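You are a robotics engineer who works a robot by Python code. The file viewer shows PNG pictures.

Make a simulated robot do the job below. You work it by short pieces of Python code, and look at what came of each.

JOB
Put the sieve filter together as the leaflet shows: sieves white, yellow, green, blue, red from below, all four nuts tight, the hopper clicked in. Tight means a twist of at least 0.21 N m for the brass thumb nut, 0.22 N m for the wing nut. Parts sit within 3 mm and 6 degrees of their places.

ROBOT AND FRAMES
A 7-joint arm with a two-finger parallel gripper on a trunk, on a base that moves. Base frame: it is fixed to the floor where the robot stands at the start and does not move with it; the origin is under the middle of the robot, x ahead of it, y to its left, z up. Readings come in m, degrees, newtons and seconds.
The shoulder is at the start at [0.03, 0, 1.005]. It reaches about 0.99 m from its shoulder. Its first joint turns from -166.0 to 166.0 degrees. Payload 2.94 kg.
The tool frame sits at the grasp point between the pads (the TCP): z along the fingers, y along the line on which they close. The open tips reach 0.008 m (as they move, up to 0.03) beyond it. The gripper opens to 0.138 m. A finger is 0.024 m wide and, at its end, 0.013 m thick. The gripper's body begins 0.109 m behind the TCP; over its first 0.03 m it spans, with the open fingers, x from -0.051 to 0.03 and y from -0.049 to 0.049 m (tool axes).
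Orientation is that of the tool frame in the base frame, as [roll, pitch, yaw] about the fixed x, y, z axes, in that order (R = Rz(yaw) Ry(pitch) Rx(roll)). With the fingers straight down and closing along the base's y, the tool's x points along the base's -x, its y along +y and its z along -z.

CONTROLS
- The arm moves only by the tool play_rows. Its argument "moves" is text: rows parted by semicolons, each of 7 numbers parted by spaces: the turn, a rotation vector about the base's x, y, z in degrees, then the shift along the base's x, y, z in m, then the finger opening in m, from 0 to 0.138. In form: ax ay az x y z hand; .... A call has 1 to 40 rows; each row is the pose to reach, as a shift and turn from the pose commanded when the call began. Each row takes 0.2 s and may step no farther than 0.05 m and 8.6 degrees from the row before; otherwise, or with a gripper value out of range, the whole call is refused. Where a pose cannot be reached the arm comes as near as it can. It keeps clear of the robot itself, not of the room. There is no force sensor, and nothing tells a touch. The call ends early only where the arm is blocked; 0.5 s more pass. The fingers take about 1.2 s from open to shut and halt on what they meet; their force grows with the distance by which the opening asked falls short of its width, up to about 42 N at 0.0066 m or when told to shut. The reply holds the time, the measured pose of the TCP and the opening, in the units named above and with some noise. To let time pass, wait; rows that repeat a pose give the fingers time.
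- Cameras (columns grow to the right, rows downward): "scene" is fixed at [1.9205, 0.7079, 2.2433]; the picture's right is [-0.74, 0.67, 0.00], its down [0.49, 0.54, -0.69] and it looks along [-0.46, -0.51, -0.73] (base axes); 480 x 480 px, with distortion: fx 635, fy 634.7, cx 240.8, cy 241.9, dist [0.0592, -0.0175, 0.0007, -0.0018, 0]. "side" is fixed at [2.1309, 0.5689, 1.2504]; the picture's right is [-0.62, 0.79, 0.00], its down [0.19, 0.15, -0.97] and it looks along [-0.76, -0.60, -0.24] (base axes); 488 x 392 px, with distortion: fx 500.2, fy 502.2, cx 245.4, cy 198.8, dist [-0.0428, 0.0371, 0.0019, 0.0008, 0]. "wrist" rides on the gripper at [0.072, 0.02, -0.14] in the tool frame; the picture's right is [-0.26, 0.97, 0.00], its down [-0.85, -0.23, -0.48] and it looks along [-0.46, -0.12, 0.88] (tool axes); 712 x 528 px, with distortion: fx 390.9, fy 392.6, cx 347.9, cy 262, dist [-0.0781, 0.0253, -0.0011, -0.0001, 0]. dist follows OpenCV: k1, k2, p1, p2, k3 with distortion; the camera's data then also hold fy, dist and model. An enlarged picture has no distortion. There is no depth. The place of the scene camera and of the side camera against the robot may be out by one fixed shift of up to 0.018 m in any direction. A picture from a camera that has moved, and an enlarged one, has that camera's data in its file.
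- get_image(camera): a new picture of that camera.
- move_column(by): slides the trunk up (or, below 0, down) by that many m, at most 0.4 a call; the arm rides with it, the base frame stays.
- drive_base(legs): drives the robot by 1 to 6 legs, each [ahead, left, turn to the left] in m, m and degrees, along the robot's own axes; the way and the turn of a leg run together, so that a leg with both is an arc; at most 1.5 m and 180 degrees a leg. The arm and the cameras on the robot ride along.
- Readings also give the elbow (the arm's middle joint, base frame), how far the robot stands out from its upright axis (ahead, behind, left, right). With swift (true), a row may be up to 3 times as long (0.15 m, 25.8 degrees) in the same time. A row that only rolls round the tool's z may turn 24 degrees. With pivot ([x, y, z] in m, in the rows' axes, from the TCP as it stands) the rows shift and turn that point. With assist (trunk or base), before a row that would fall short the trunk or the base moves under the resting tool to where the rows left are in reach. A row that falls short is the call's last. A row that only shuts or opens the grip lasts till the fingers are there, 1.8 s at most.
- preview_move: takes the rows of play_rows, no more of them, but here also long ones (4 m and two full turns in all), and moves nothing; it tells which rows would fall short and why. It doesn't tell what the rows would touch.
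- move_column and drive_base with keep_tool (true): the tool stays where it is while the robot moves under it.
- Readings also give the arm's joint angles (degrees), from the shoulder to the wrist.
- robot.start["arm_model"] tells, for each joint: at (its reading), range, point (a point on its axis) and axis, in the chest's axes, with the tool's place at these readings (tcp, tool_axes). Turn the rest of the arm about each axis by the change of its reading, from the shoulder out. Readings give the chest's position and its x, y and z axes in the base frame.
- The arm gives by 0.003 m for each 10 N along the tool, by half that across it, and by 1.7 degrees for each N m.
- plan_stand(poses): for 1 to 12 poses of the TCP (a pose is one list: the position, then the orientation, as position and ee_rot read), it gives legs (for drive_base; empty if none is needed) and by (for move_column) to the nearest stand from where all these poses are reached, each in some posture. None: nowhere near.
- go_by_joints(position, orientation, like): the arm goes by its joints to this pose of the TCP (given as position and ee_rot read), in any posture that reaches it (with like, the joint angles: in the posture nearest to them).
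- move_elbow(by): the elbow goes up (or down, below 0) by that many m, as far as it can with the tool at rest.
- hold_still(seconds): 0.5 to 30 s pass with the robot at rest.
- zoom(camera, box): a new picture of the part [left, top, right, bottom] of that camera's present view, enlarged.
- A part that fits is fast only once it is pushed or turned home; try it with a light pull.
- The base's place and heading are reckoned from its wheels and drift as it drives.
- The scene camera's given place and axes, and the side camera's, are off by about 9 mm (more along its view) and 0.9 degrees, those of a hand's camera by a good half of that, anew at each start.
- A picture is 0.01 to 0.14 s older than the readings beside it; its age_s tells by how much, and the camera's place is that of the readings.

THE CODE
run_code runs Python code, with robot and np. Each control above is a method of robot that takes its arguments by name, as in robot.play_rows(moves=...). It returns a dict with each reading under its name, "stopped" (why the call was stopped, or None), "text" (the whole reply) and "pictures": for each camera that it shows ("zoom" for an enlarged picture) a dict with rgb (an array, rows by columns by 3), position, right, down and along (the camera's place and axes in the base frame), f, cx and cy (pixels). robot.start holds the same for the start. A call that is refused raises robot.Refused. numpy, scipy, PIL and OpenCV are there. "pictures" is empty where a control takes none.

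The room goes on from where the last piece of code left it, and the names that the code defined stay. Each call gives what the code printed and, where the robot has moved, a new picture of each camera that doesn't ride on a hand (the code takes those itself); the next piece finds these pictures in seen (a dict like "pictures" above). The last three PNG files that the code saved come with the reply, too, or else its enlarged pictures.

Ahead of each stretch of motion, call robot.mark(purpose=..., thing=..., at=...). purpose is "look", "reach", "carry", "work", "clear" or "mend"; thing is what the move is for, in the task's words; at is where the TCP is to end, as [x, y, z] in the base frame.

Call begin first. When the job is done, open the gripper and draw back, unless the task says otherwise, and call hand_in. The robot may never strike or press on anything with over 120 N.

Request:
begin()

```text
The code runs in /workdir/runs/start0.
t: 0.0
position: [0.4319, -0.1716, 1.0689]
ee_rot: [-180.0, -0.1, 179.9]
finger_gap: 0.1381
joint angles: [10.4, 8.5, -14.4, 89.9, 2.1, 81.8, -25.0]
elbow: [0.113, -0.0252, 1.3546]
trunk travel left (down, up): [-0.225, 0.229]
robot x, y, heading: [-0.001, 0.0004, 0.1]
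stands out: [0.483, 0.283, 0.283, 0.283]
chest position: [0.0003, 0.0003, 1.0037]
chest axes: [[1.0, 0.0, 0.0], [0.0, 1.0, 0.0], [0.0, 0.0, 1.0]]
at 0 s; pictures: scene, side
```

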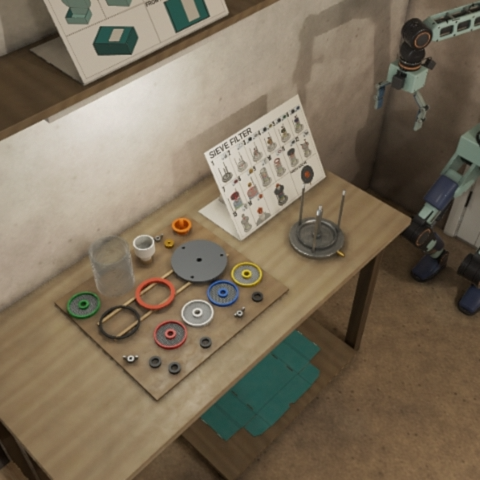

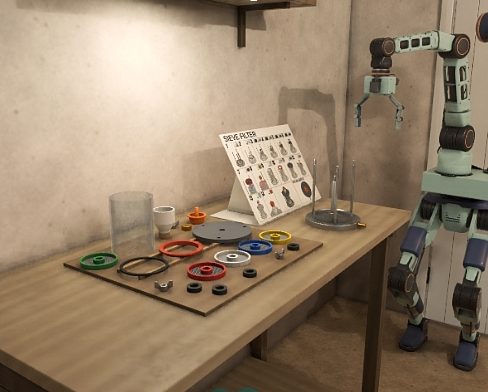

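```python
import json
from PIL import Image
print(robot.start.keys())
print(robot.start['arm_model'])
for k,v in robot.start['pictures'].items():
    print(k,{a:b for a,b in v.items() if a!='rgb'})
r=robot.zoom(camera='scene',box=[200,90,340,240])
Image.fromarray(r['pictures']['zoom']['rgb']).save('a.png')
print({a:b for a,b in r['pictures']['zoom'].items() if a!='rgb'}, r['pictures']['zoom']['rgb'].shape)
r=robot.zoom(camera='side',box=[212,118,332,232])
Image.fromarray(r['pictures']['zoom']['rgb']).save('b.png')
r=robot.get_image(camera='wrist')
Image.fromarray(r['pictures']['wrist']['rgb']).save('c.png')
print(r['text'])
```

```text
dict_keys(['stopped', 'text', 't', 'position', 'ee_rot', 'finger_gap', 'joint angles', 'elbow', 'trunk travel left (down, up)', 'robot x, y, heading', 'stands out', 'chest position', 'chest axes', 'pictures', 'arm_model'])
{'at': [10.43, 8.5, -14.44, 89.91, 2.13, 81.85, -25.01], 'range': [[-164.0, 164.0], [-84.0, 118.0], [-147.0, 147.0], [2.0, 147.0], [-164.0, 164.0], [-115.0, 115.0], [-172.0, 172.0]], 'point': [[0.03, 0.0, -0.14], [0.03, 0.0, 0.0], [0.0457, -0.0029, 0.1068], [0.113, -0.024, 0.3511], [0.2184, -0.0717, 0.3691], [0.4319, -0.1713, 0.3354], [0.4319, -0.1714, 0.2654]], 'axis': [[0.0, 0.0, -1.0], [0.181, 0.9835, 0.0], [0.1454, -0.0268, 0.989], [0.4178, 0.9078, -0.0369], [0.8971, -0.4186, -0.1417], [0.4228, 0.9062, 0.0], [0.0001, -0.0001, -1.0]], 'slides': [False, False, False, False, False, False, False], 'tcp': [0.432, -0.1714, 0.0634], 'tool_axes': [[-1.0, 0.0, -0.0001], [0.0, 1.0, -0.0001], [0.0001, -0.0001, -1.0]]}
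scene {'position': array([1.9205, 0.7079, 2.2433]), 'right': array([-0.7395,  0.6731,  0.    ]), 'down': array([ 0.4899,  0.5382, -0.6858]), 'along': array([-0.4616, -0.5071, -0.7278]), 'f': 635.0, 'cx': 240.8, 'cy': 241.9, 'fy': 634.7, 'dist': array([ 0.0592, -0.0175,  0.0007, -0.0018,  0.    ]), 'model': 'radial', 'age_s': 0.108}
wrist {'position': array([ 0.3592, -0.1522,  1.2081]), 'right': array([ 2.614e-01,  9.653e-01, -6.000e-04]), 'down': array([ 0.849 , -0.2297,  0.4758]), 'along': array([ 0.4591, -0.1248, -0.8795]), 'f': 390.9, 'cx': 347.9, 'cy': 262.0, 'fy': 392.6, 'dist': array([-0.0781,  0.0253, -0.0011, -0.0001,  0.    ]), 'model': 'radial', 'age_s': 0.022}
side {'position': array([2.1309, 0.5689, 1.2504]), 'right': array([-0.6185,  0.7858,  0.    ]), 'down': array([ 0.1898,  0.1494, -0.9704]), 'along': array([-0.7625, -0.6002, -0.2415]), 'f': 500.2, 'cx': 245.4, 'cy': 198.8, 'fy': 502.2, 'dist': array([-0.0428,  0.0371,  0.0019,  0.0008,  0.    ]), 'model': 'radial', 'age_s': 0.057}
{'position': array([1.9205, 0.7079, 2.2433]), 'right': array([-0.7395,  0.6731,  0.    ]), 'down': array([ 0.4899,  0.5382, -0.6858]), 'along': array([-0.4616, -0.5071, -0.7278]), 'f': 2037.6, 'cx': 146.3, 'cy': 486.1, 'age_s': 0.108} (480, 480, 3)
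taken
at 0 s; pictures: a.png, b.png, c.png
```

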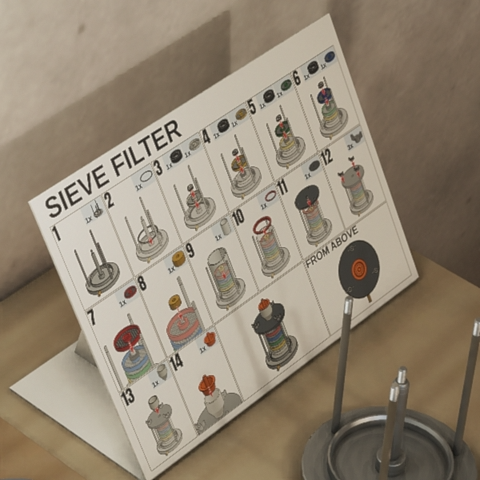

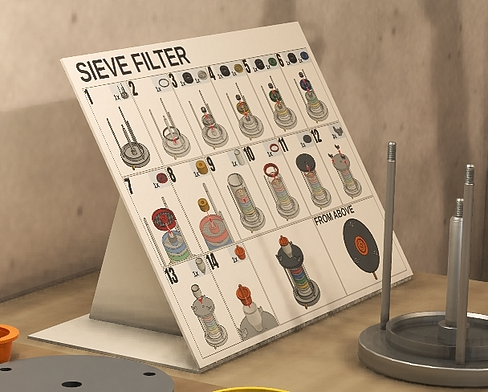

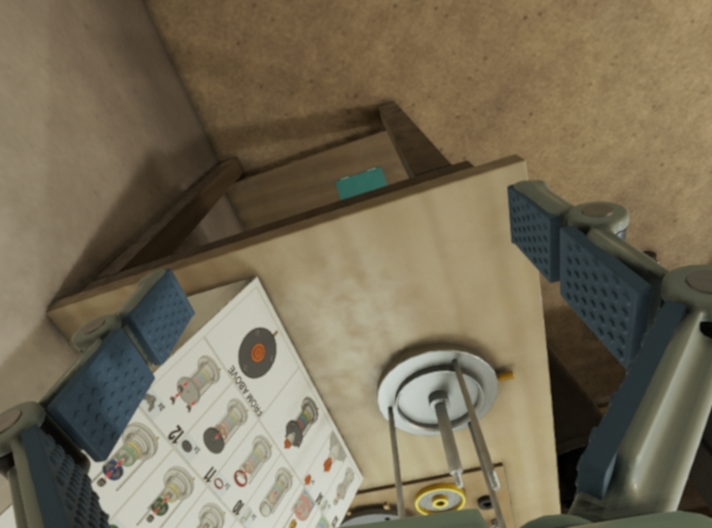

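```python
def Z(cam,box,name=None,scale=1):
    r=robot.zoom(camera=cam,box=box)
    p=r['pictures']['zoom']
    if name:
        im=Image.fromarray(p['rgb'])
        if scale!=1: im=im.resize((int(im.width*scale),int(im.height*scale)),Image.LANCZOS)
        im.save(name)
    return p
Z('scene',[210,135,275,200],'a.png',2)
Z('scene',[255,100,320,165],'b.png',2)
Z('scene',[215,170,280,235],'c.png',2)
```

```text
at 0 s; pictures: a.png, b.png, c.png
```

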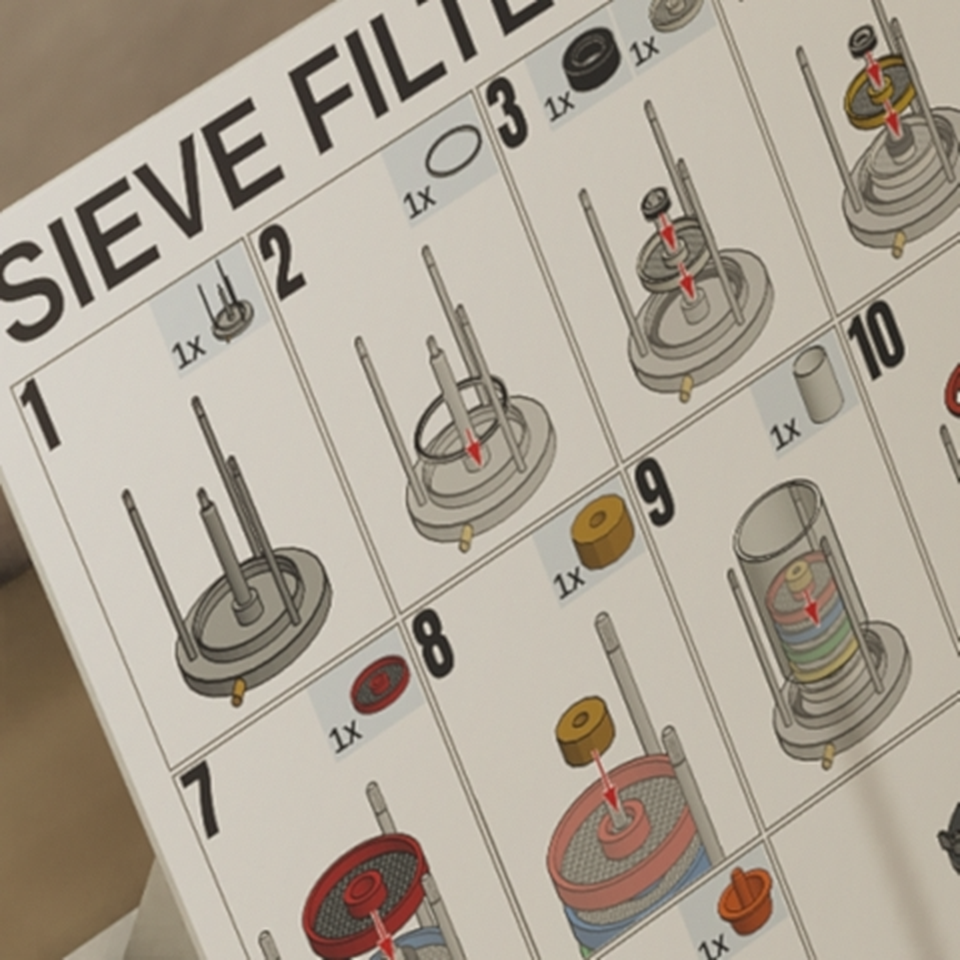

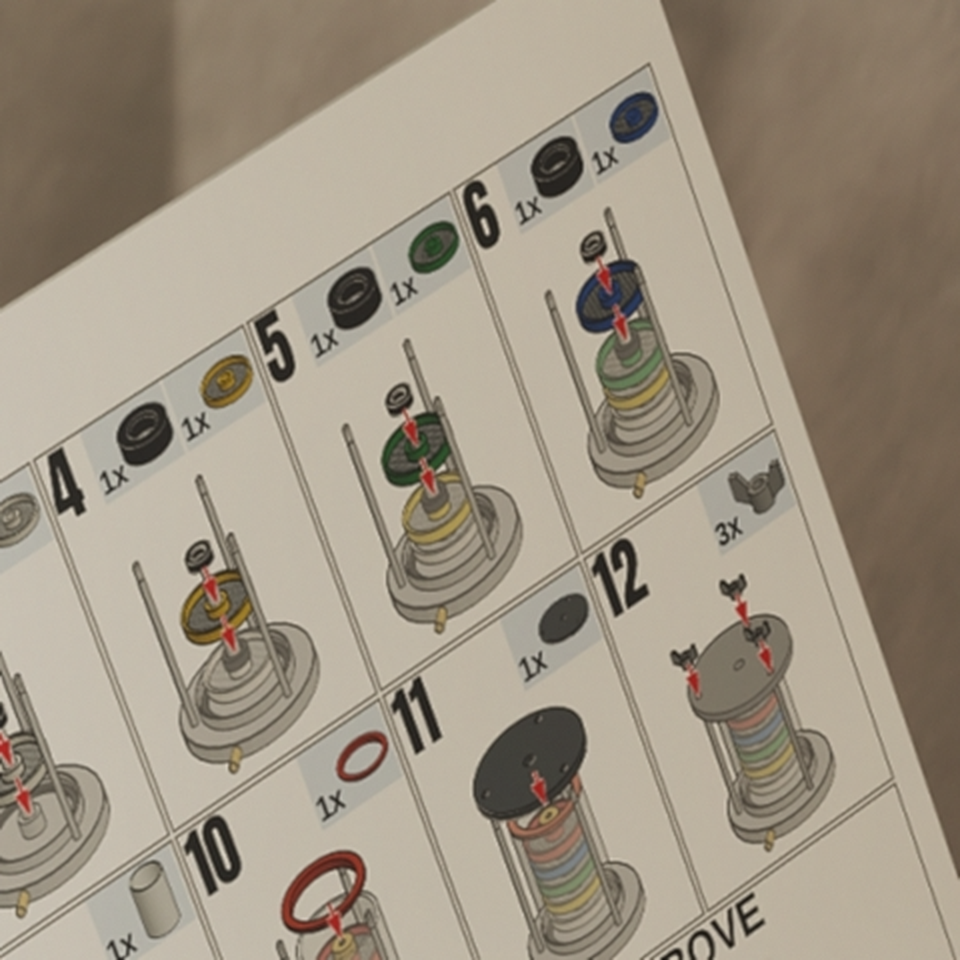

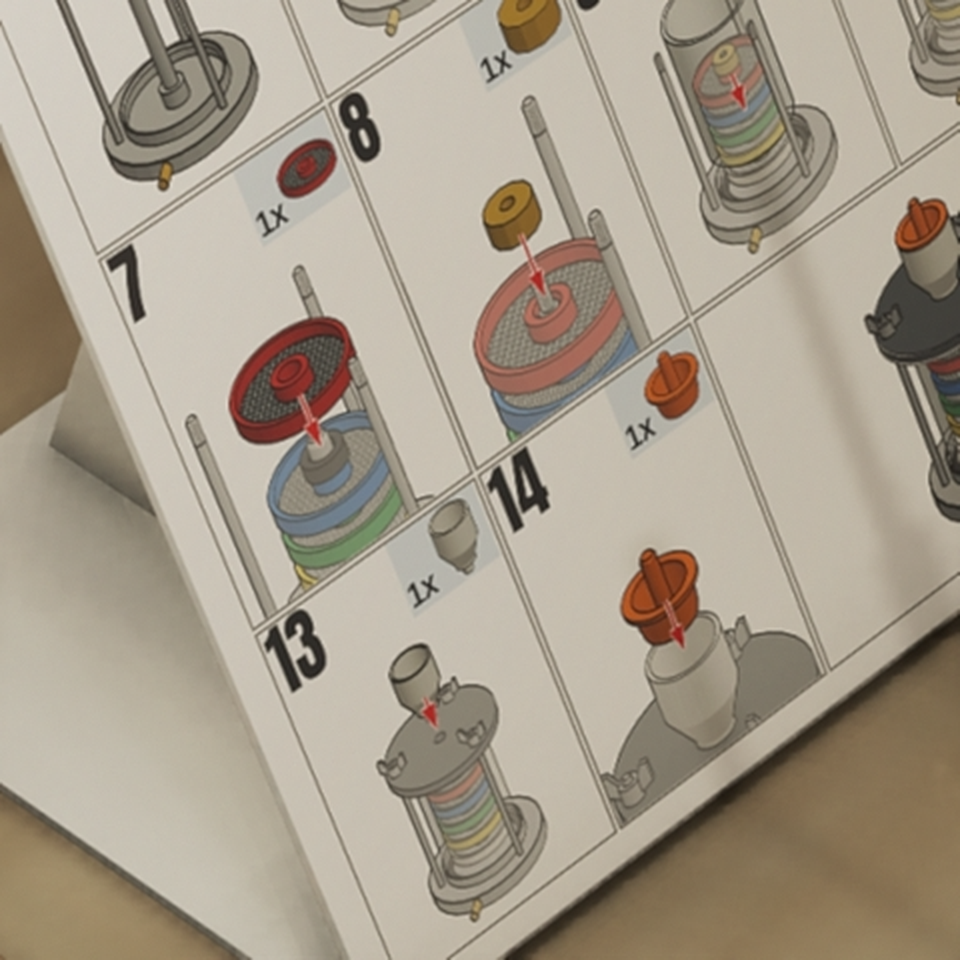

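```python
Z('side',[226,130,306,194],'a.png',2)
Z('side',[240,160,320,224],'b.png',2)
p=Z('wrist',[70,320,350,528],None)
Image.fromarray(p['rgb']).rotate(180).resize((1424,1056),Image.LANCZOS).save('c.png')
```

```text
at 0 s; pictures: a.png, b.png, c.png
```

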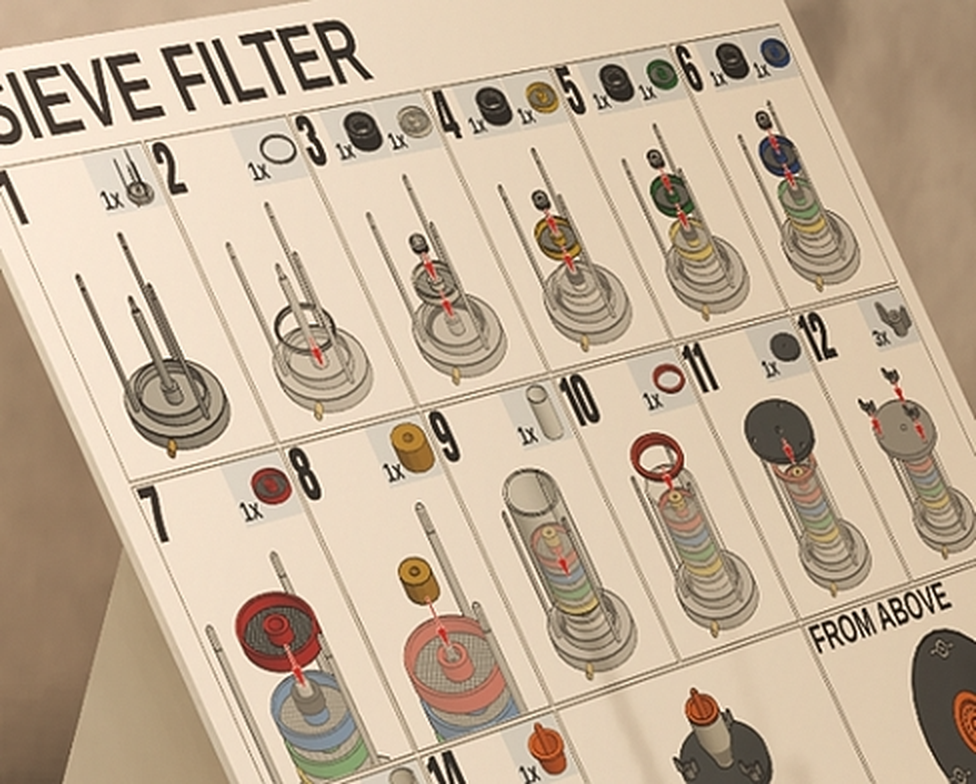

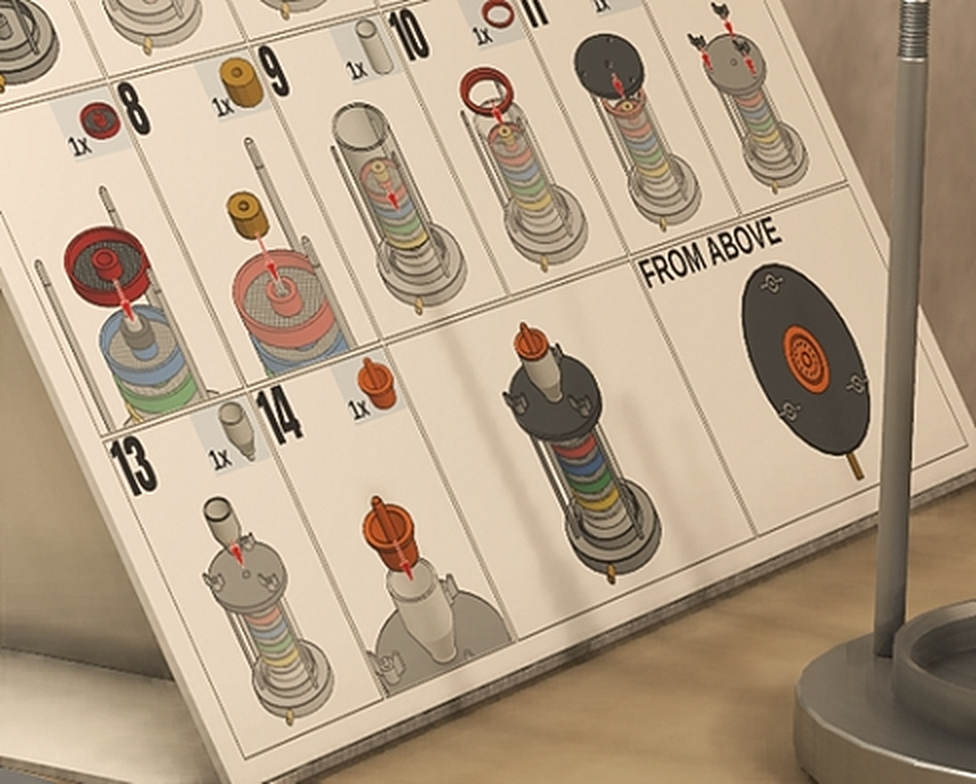

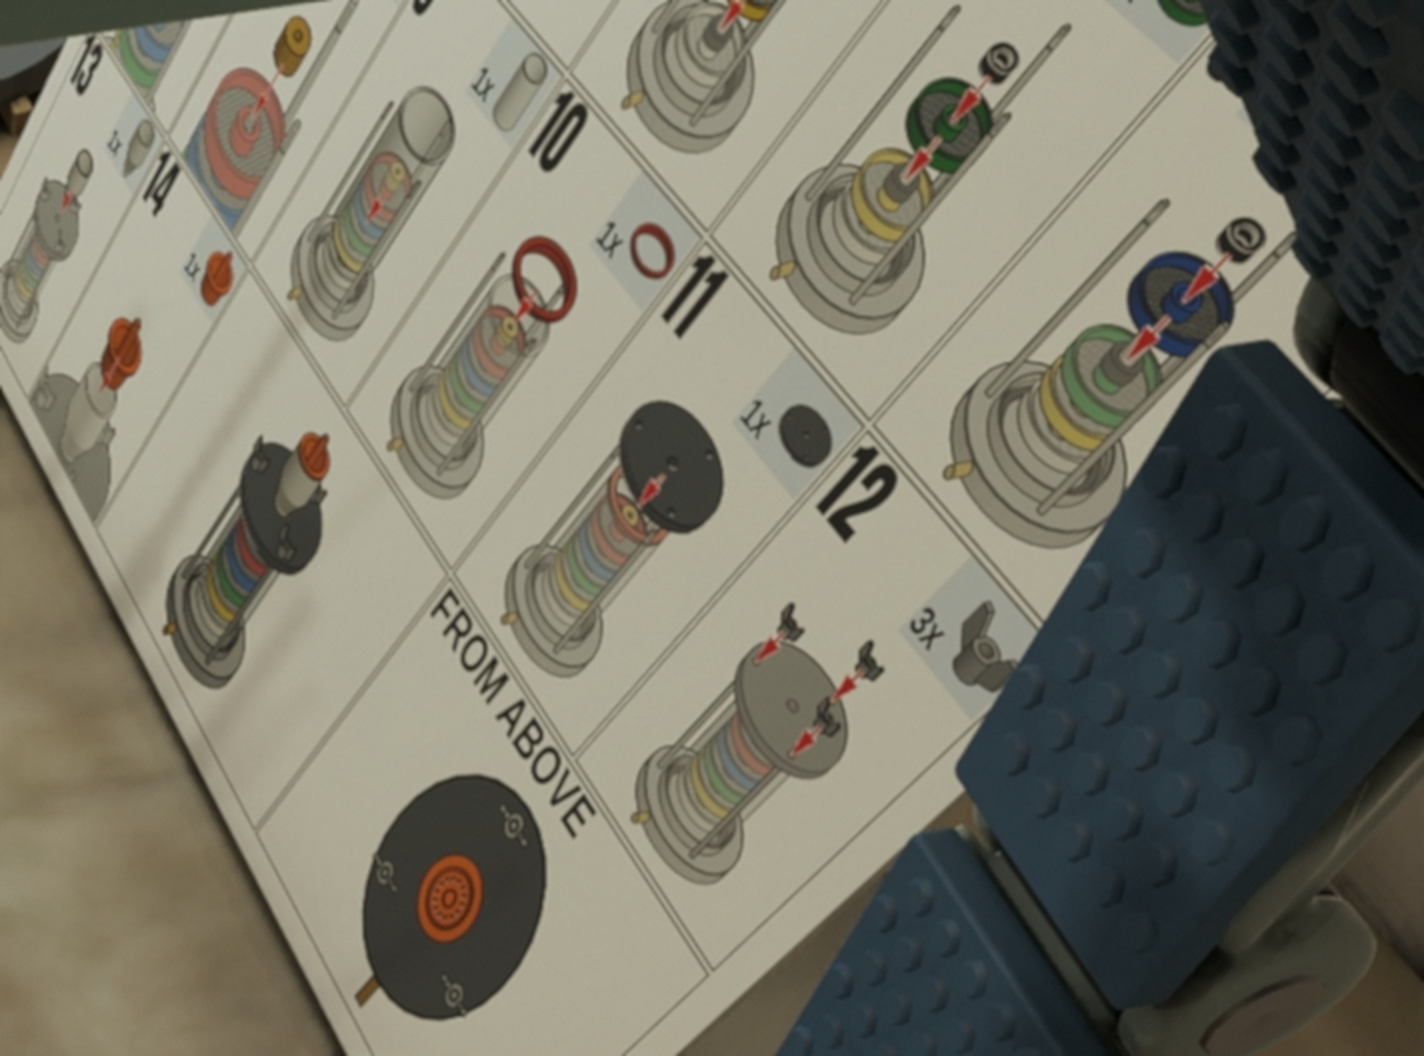

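```python
Z('scene',[50,200,290,410],'a.png',2.5)
Z('side',[55,180,335,320],'b.png',3)
Z('side',[285,150,385,240],'c.png',2)
```

```text
at 0 s; pictures: a.png, b.png, c.png
```

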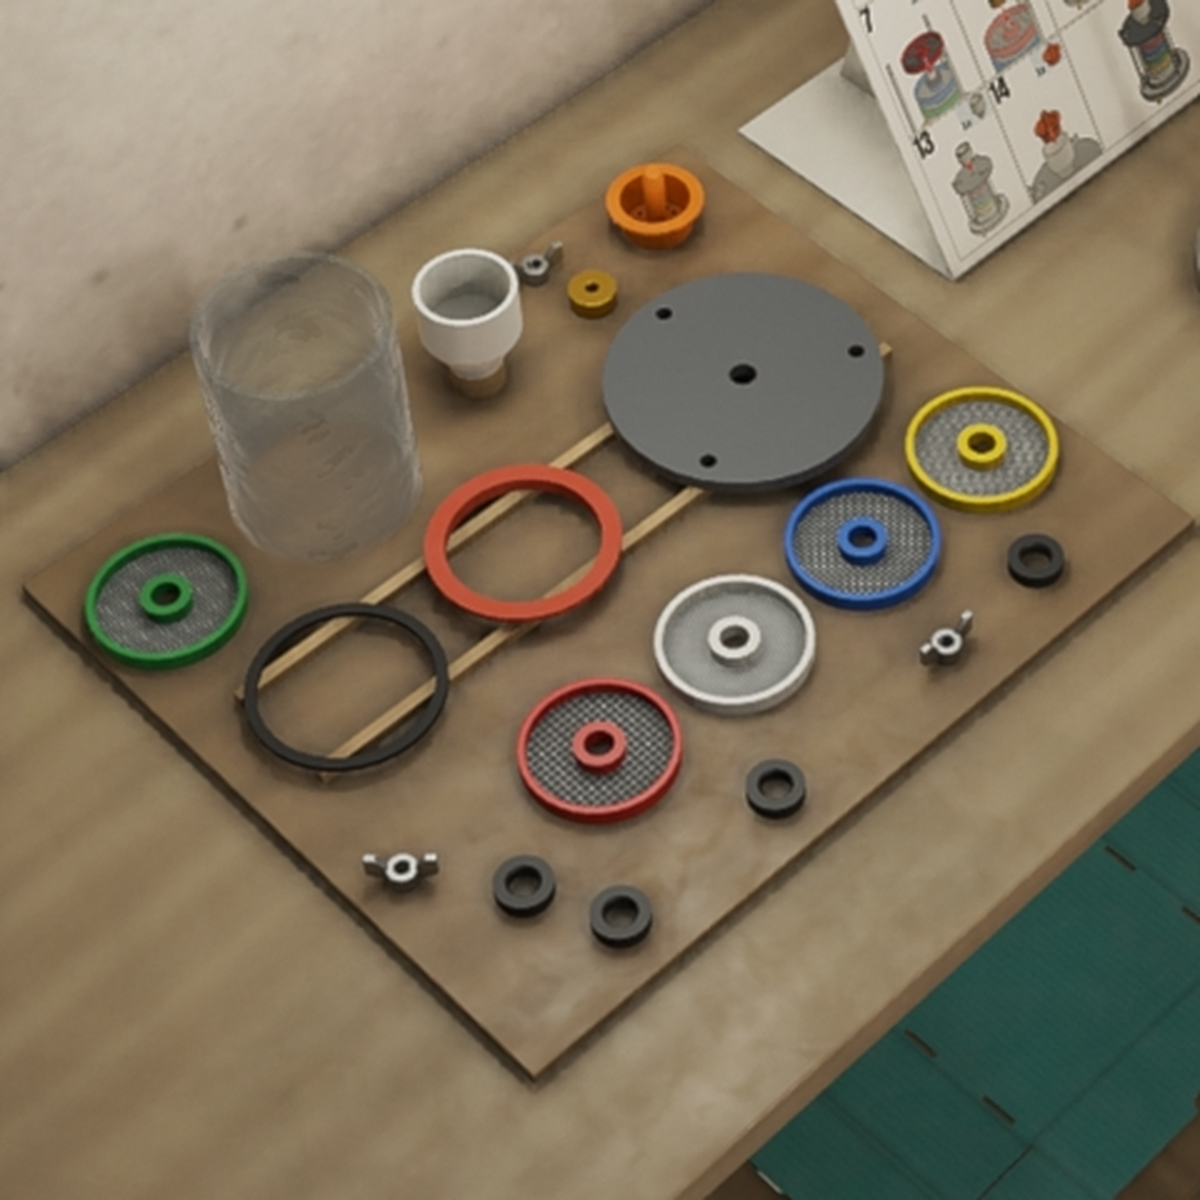

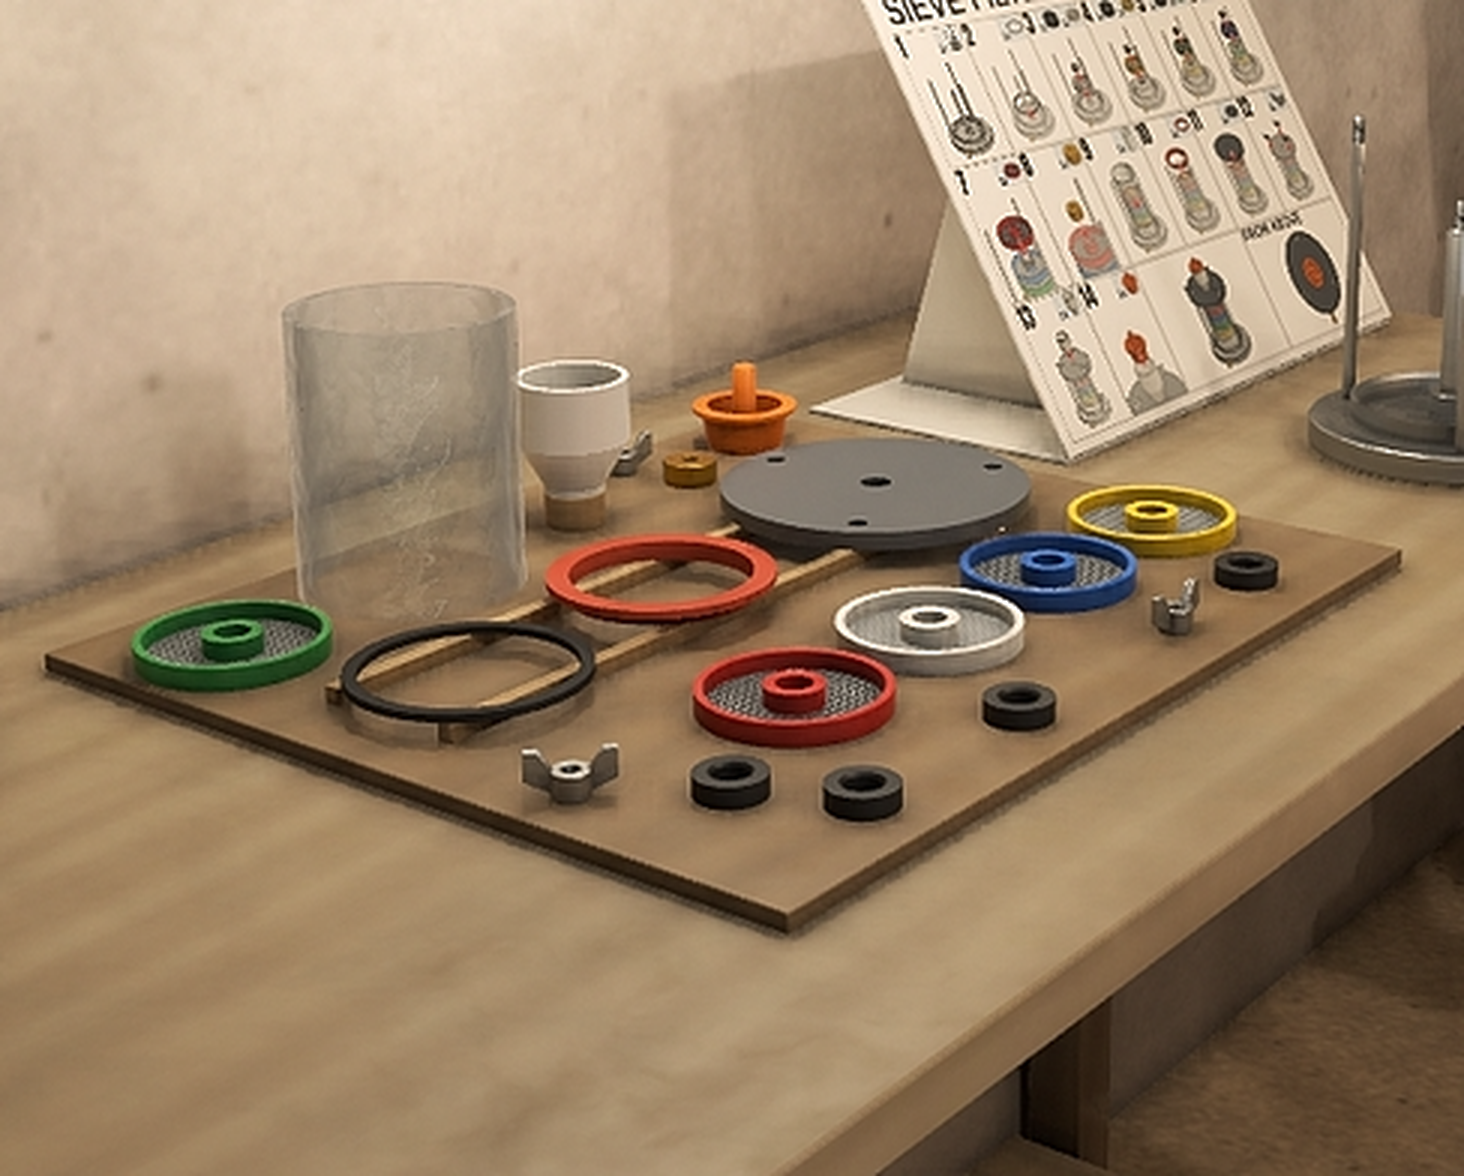

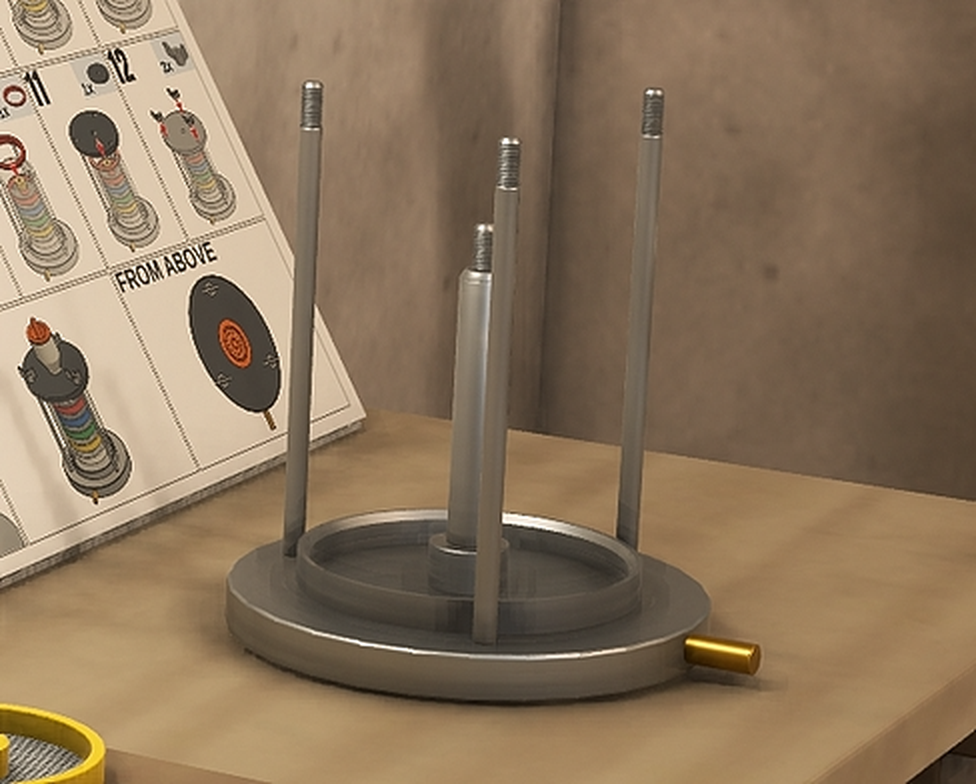

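```python
src = r'''
import numpy as np, cv2
from PIL import Image, ImageDraw
from scipy.spatial.transform import Rotation as Rot
from scipy.optimize import least_squares
def camR(p):
    R=np.array([p['right'],p['down'],p['along']],float).T
    u,s,vt=np.linalg.svd(R); return u@vt
def Kd(p):
    K=np.array([[p['f'],0,p['cx']],[0,p.get('fy',p['f']),p['cy']],[0,0,1]],float)
    d=np.array(p.get('dist',np.zeros(5)),float)
    return K,d
def rays(p,uv):
    K,d=Kd(p); uv=np.array(uv,float).reshape(-1,1,2)
    n=cv2.undistortPointsIter(uv,K,d,None,None,(3,50,1e-10)).reshape(-1,2)
    v=np.c_[n,np.ones(len(n))]@camR(p).T
    return v/np.linalg.norm(v,axis=1,keepdims=True)
def proj(p,X):
    X=np.array(X,float).reshape(-1,3)
    Xc=(X-np.array(p['position']))@camR(p)
    K,d=Kd(p)
    x=Xc[:,0]/Xc[:,2]; y=Xc[:,1]/Xc[:,2]; r2=x*x+y*y
    k=1+d[0]*r2+d[1]*r2**2+d[4]*r2**3
    xd=x*k+2*d[2]*x*y+d[3]*(r2+2*x*x); yd=y*k+d[2]*(r2+2*y*y)+2*d[3]*x*y
    return np.c_[K[0,0]*xd+K[0,2],K[1,1]*yd+K[1,2]]
def onz(p,uv,z):
    v=rays(p,uv); o=np.array(p['position'])
    t=(z-o[2])/v[:,2]
    return o+v*t[:,None]
def tri(obs):
    A=np.zeros((3,3)); b=np.zeros(3); L=[]
    for p,uv in obs:
        v=rays(p,uv)[0]; M=np.eye(3)-np.outer(v,v); A+=M; b+=M@np.array(p['position']); L.append((M,np.array(p['position'])))
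    X=np.linalg.solve(A,b)
    return X,[float(np.linalg.norm(M@(X-o))) for M,o in L]
def circ(c,r,n=90,R=None):
    a=np.linspace(0,2*np.pi,n,endpoint=False)
    P=np.c_[r*np.cos(a),r*np.sin(a),0*a]
    if R is not None: P=P@R.T
    return P+np.array(c)
def show(p,name,scale=2,pts=None,crop=None,grid=0,gain=1.0,gamma=1.0):
    a=p['rgb'].astype(float)
    if gain!=1 or gamma!=1: a=255*np.clip(a*gain/255,0,1)**gamma
    im=Image.fromarray(a.astype(np.uint8))
    ox=oy=0
    if crop is not None:
        crop=[int(c) for c in crop]
        im=im.crop(crop); ox,oy=crop[0],crop[1]
    w,h=im.size
    im=im.resize((int(im.width*scale),int(im.height*scale)),Image.BICUBIC)
    d=ImageDraw.Draw(im)
    f=lambda u,v:((u-ox+0.5)*scale-0.5,(v-oy+0.5)*scale-0.5)
    if grid:
        for u in range(-(-ox//grid)*grid,ox+w,grid):
            x,_=f(u,0); d.line([x,0,x,8],fill=(0,255,255)); d.text((x+2,8),str(u),fill=(0,255,255))
            for v in range(-(-oy//grid)*grid,oy+h,grid):
                x,y=f(u,v); d.point([(x,y),(x+1,y),(x-1,y),(x,y+1),(x,y-1)],fill=(0,255,255))
        for v in range(-(-oy//grid)*grid,oy+h,grid):
            _,y=f(0,v); d.line([0,y,8,y],fill=(0,255,255)); d.text((10,y-5),str(v),fill=(0,255,255))
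    cols=[(255,0,255),(0,255,0),(0,255,255),(255,255,0),(255,0,0)]
    if pts is not None:
        for i,P in enumerate(pts):
            P=np.array(P,float)
            uv=proj(p,P) if P.shape[-1]==3 else P.reshape(-1,2)
            for u,v in uv:
                x,y=f(u,v)
                if len(uv)<10:
                    d.line([x-5,y,x+5,y],fill=cols[i%5]); d.line([x,y-5,x,y+5],fill=cols[i%5])
                else: d.rectangle([x-0.5,y-0.5,x+0.5,y+0.5],fill=cols[i%5])
    if name: im.save(name)
    return im
'''
open('lib0.py','w').write(src); exec(src)
P0={}
P0['sc_stand']=Z('scene',[278,183,358,263])
P0['si_stand']=Z('side',[285,153,385,233])
P0['wr_stand']=Z('wrist',[320,335,580,528])
show(P0['sc_stand'],'a.png',2,grid=50)
show(P0['si_stand'],'b.png',2,grid=50)
show(P0['wr_stand'],'c.png',2,grid=50)
```

```text
at 0 s; pictures: a.png, b.png, c.png
```

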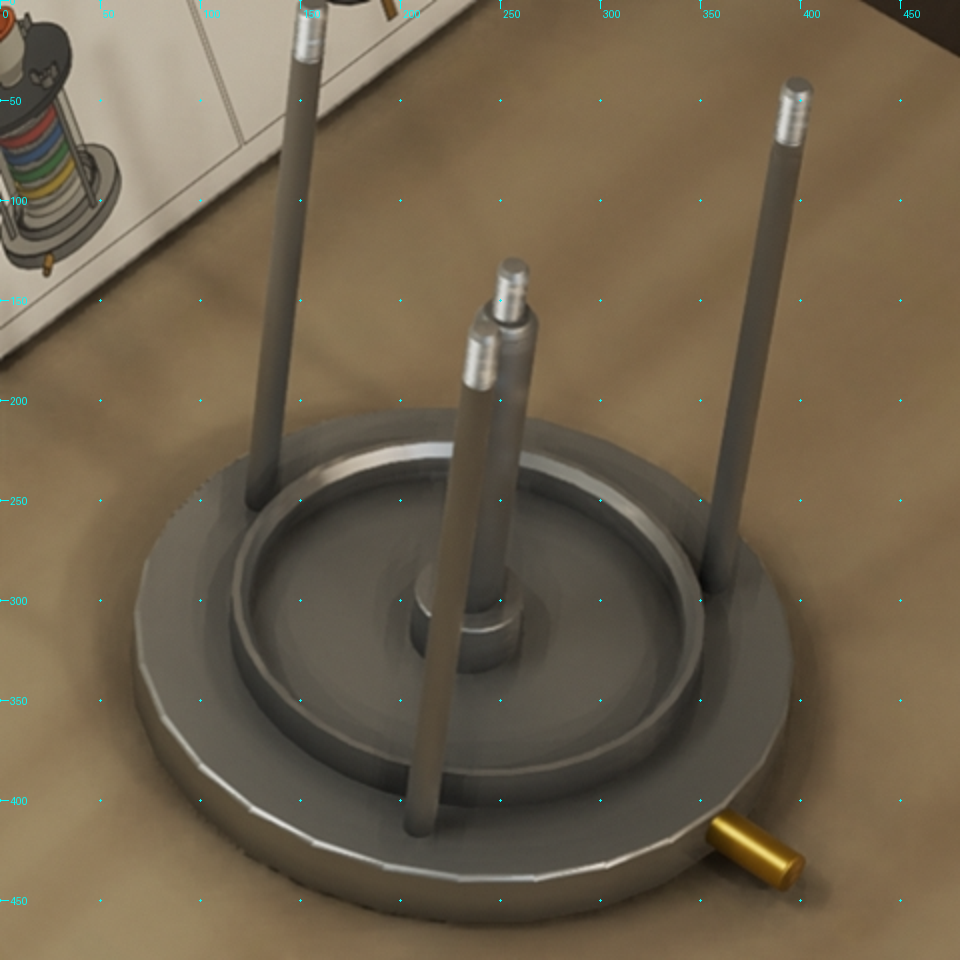

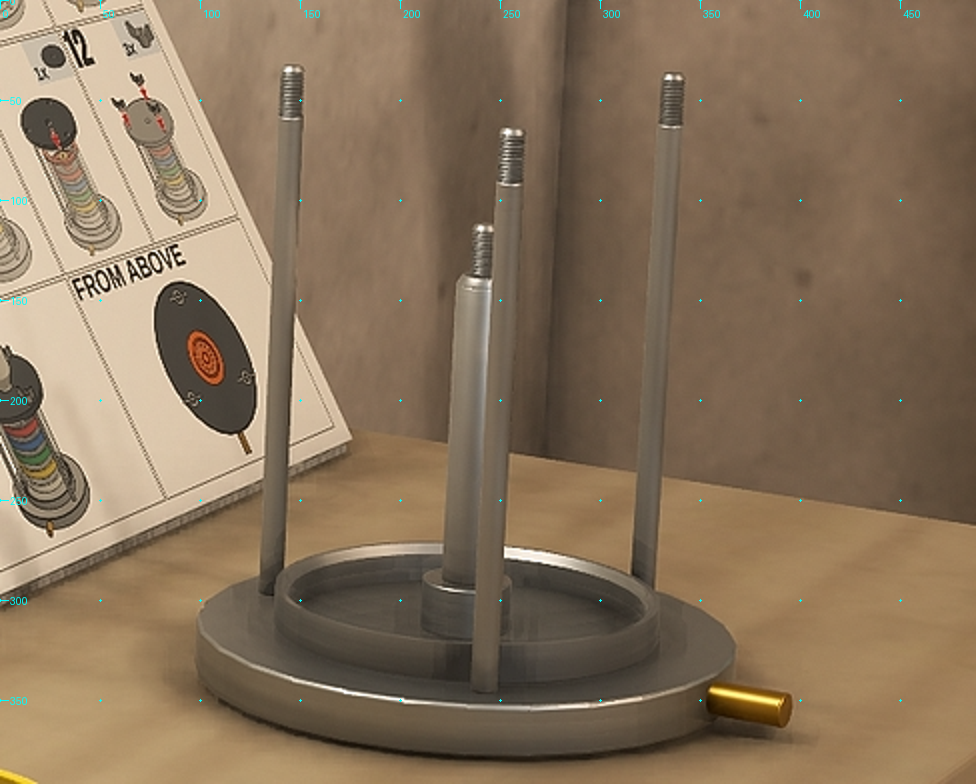

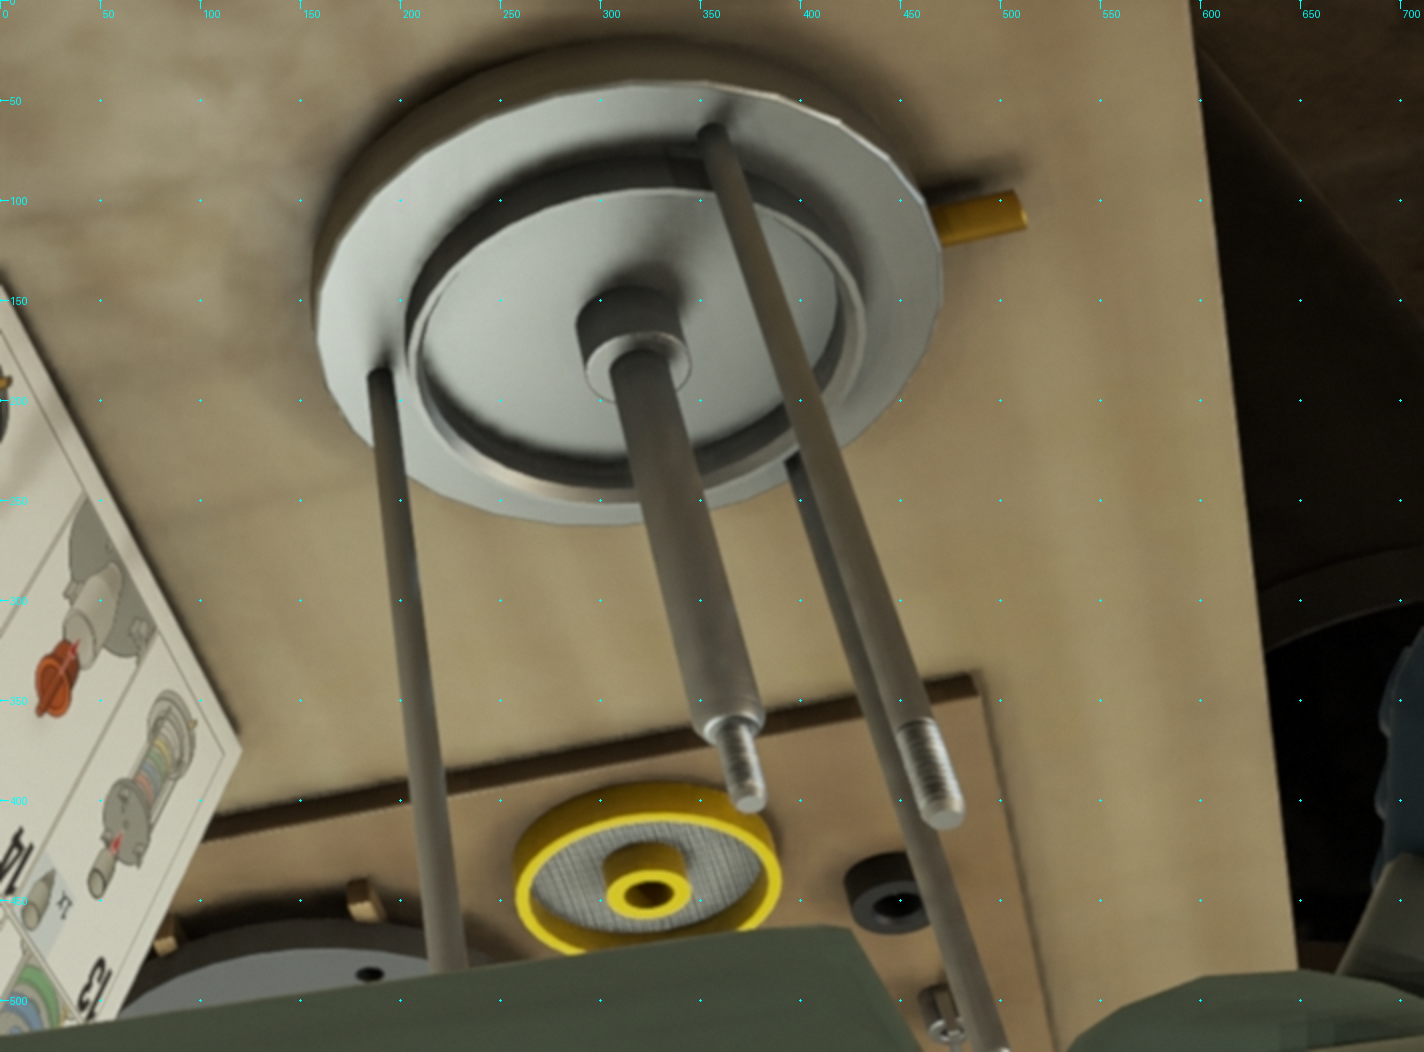

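```python
sc,si,wr=P0['sc_stand'],P0['si_stand'],P0['wr_stand']
F={'Atop':[(sc,(156,2)),(si,(146.5,33.5))],
'Btop':[(sc,(398.5,42.5)),(si,(336.5,37)),(wr,(472,408))],
'Ctop':[(sc,(242,165)),(si,(256,65.5))],
'Mtop':[(sc,(256.5,133)),(si,(241.5,113)),(wr,(375,402))],
'Abot':[(sc,(130,249)),(si,(135.5,295.5)),(wr,(190,188))],
'Cbot':[(sc,(209.5,413.5)),(si,(242,343.5)),(wr,(398,230))],
'noz':[(sc,(396,436)),(si,(392,355)),(wr,(510,105))]}
np.set_printoptions(precision=4,suppress=True,linewidth=150)
for k,o in F.items():
    print(k,tri(o[:2]), tri(o) if len(o)>2 else '')
P0['sc_all']=Z('scene',[50,200,290,410]); P0['si_all']=Z('side',[55,180,335,320])
sc,si=P0['sc_all'],P0['si_all']
G={'green':((166,595),(232,632)),'red':((599,742),(794,684)),'white':((734,636),(928,617)),'blue':((862,537),(1049,559)),'yellow':((981,443),(1152,508)),
'sp1':((524,881),(731,768)),'sp2':((621,911),(863,778)),'sp3':((775,783),(1019,693)),'sp4':((1036,556),(1246,561)),
'wn1':((401,867),(571,769)),'wn2':((946,641),(1175,609)),'thumb':((592,288),(690,459)),'lid':((742,374),(875,481)),'hop':((466,287),(573,376)),'basket':((653,173),(744,366)),
'redring':((524,540),(661,573)),'black':((346,684),(468,668)),'tube':((292,327),(399,307)),'c1':((536,1073),(787,917)),'c2':((24,585),(46,656)),'c3':((1193,520),(1401,549))}
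for k,(a,b) in G.items():
    print(k,tri([(sc,np.array(a)/2.5-0.3),(si,np.array(b)/3-0.33)]))
```

```text
Atop (array([ 0.836 , -0.1953,  1.0041]), [0.009819621091764638, 0.00981962109176448]) 
Btop (array([ 0.7705, -0.0978,  1.0031]), [0.008510508486612034, 0.008510508486611976]) (array([ 0.7539, -0.1076,  0.9926]), [0.009981846422011154, 0.011214888248879085, 0.004184145149470592])
Ctop (array([ 0.8888, -0.0903,  1.003 ]), [0.008781836574437131, 0.008781836574437362]) 
Mtop (array([ 0.8327, -0.1279,  0.9615]), [0.008728365820879781, 0.008728365820879791]) (array([ 0.8151, -0.1395,  0.9497]), [0.010407142231167316, 0.011814969837123027, 0.004314745129151656])
Abot (array([ 0.8398, -0.1941,  0.8367]), [0.00942968031370072, 0.009429680313700608]) (array([ 0.8153, -0.2104,  0.8186]), [0.013196791320191475, 0.013067531911291062, 0.00511094425197474])
Cbot (array([ 0.8951, -0.0873,  0.8376]), [0.008212802687815633, 0.008212802687815483]) (array([ 0.8748, -0.1004,  0.8219]), [0.010806307396554249, 0.012016747313099372, 0.004549269660782874])
noz (array([ 0.8303, -0.0208,  0.8273]), [0.00731697309020662, 0.007316973090206646]) (array([ 0.8075, -0.0316,  0.8105]), [0.01169340500260718, 0.010583602639046286, 0.00548874980138673])
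green (array([ 1.5031, -0.3722,  0.8455]), [0.014679628568519803, 0.014679628568519443])
red (array([ 1.3907, -0.1363,  0.8444]), [0.011458616696903843, 0.011458616696903757])
white (array([ 1.2939, -0.1429,  0.844 ]), [0.010568809957095793, 0.010568809957096045])
blue (array([ 1.1973, -0.1479,  0.844 ]), [0.010380239266756134, 0.010380239266756023])
yellow (array([ 1.1014, -0.1544,  0.8435]), [0.009904296268080542, 0.009904296268080426])
sp1 (array([ 1.4728, -0.0933,  0.8464]), [0.011177857721990911, 0.011177857721991006])
sp2 (array([ 1.4481, -0.0465,  0.8464]), [0.010257325671276189, 0.010257325671276176])
sp3 (array([ 1.3401, -0.0547,  0.8445]), [0.009831034516222543, 0.009831034516222515])
sp4 (array([ 1.134 , -0.0755,  0.8409]), [0.008760199270201014, 0.008760199270201042])
wn1 (array([ 1.5132, -0.1411,  0.8471]), [0.012654475557153698, 0.012654475557153816])
wn2 (array([ 1.2106, -0.0648,  0.8414]), [0.00938755716145532, 0.009387557161455508])
thumb (array([ 1.1894, -0.3988,  0.8448]), [0.012831968573753674, 0.012831968573753811])
lid (array([ 1.1713, -0.2815,  0.8507]), [0.01163646177355308, 0.0116364617735529])
hop (array([ 1.275 , -0.3954,  0.9099]), [0.013762058260201632, 0.013762058260201975])
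basket (array([ 1.1205, -0.4232,  0.878 ]), [0.012645808784975211, 0.012645808784975503])
redring (array([ 1.3389, -0.2683,  0.85  ]), [0.01222745707343288, 0.012227457073432618])
black (array([ 1.4664, -0.2562,  0.8457]), [0.013209647015947948, 0.01320964701594788])
tube (array([ 1.3898, -0.3858,  0.969 ]), [0.013844150685781313, 0.013844150685781351])
c1 (array([ 1.5318, -0.0089,  0.8338]), [0.010346952089657495, 0.01034695208965754])
c2 (array([ 1.5528, -0.4416,  0.8326]), [0.015406017534888971, 0.01540601753488846])
c3 (array([ 1.0447, -0.0408,  0.8302]), [0.008221648938464067, 0.008221648938464103])
at 0 s; pictures: 017_zoom.png, 018_zoom.png
```

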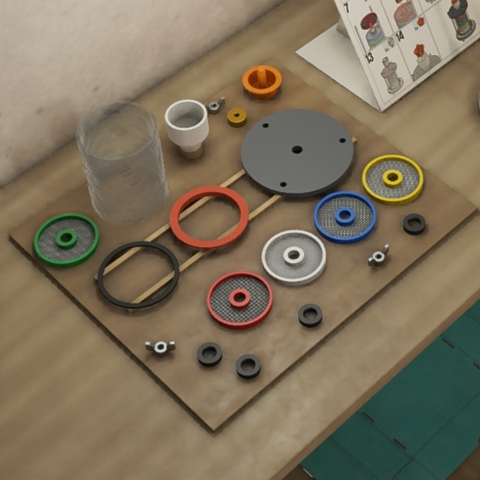

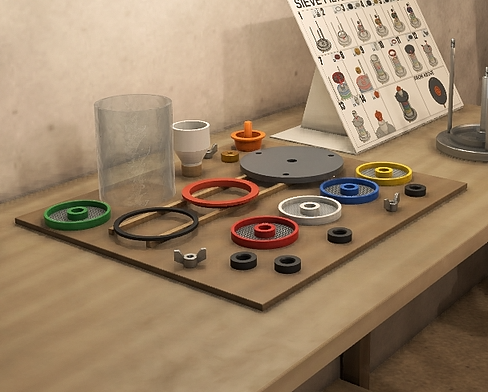

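```python
P0['si_grip']=Z('side',[330,55,430,135])
P0['sc_grip']=Z('scene',[360,50,450,140])
st=robot.start
def poseof(r):
    return np.array(r['position'],float), Rot.from_euler('xyz',r['ee_rot'],degrees=True).as_matrix()
t,R=poseof(st)
pts=np.array([[0,0,0],[0,.069,.008],[0,-.069,.008],[0,0,-.109],[.072,.02,-.14]])@R.T+t
show(P0['si_grip'],'a.png',2.5,pts=[pts],grid=50)
show(P0['sc_grip'],'b.png',2.5,pts=[pts],grid=50)
P0['wr']=robot.get_image(camera='wrist')['pictures']['wrist']
pts=np.array([[0,0,0],[0.012,.069,.008],[-.012,.069,.008],[0.012,-.069,.008],[-.012,-.069,.008]])@R.T+t
show(P0['wr'],'c.png',2,pts=[pts],grid=50)
```

```text
at 0 s; pictures: a.png, b.png, c.png
```

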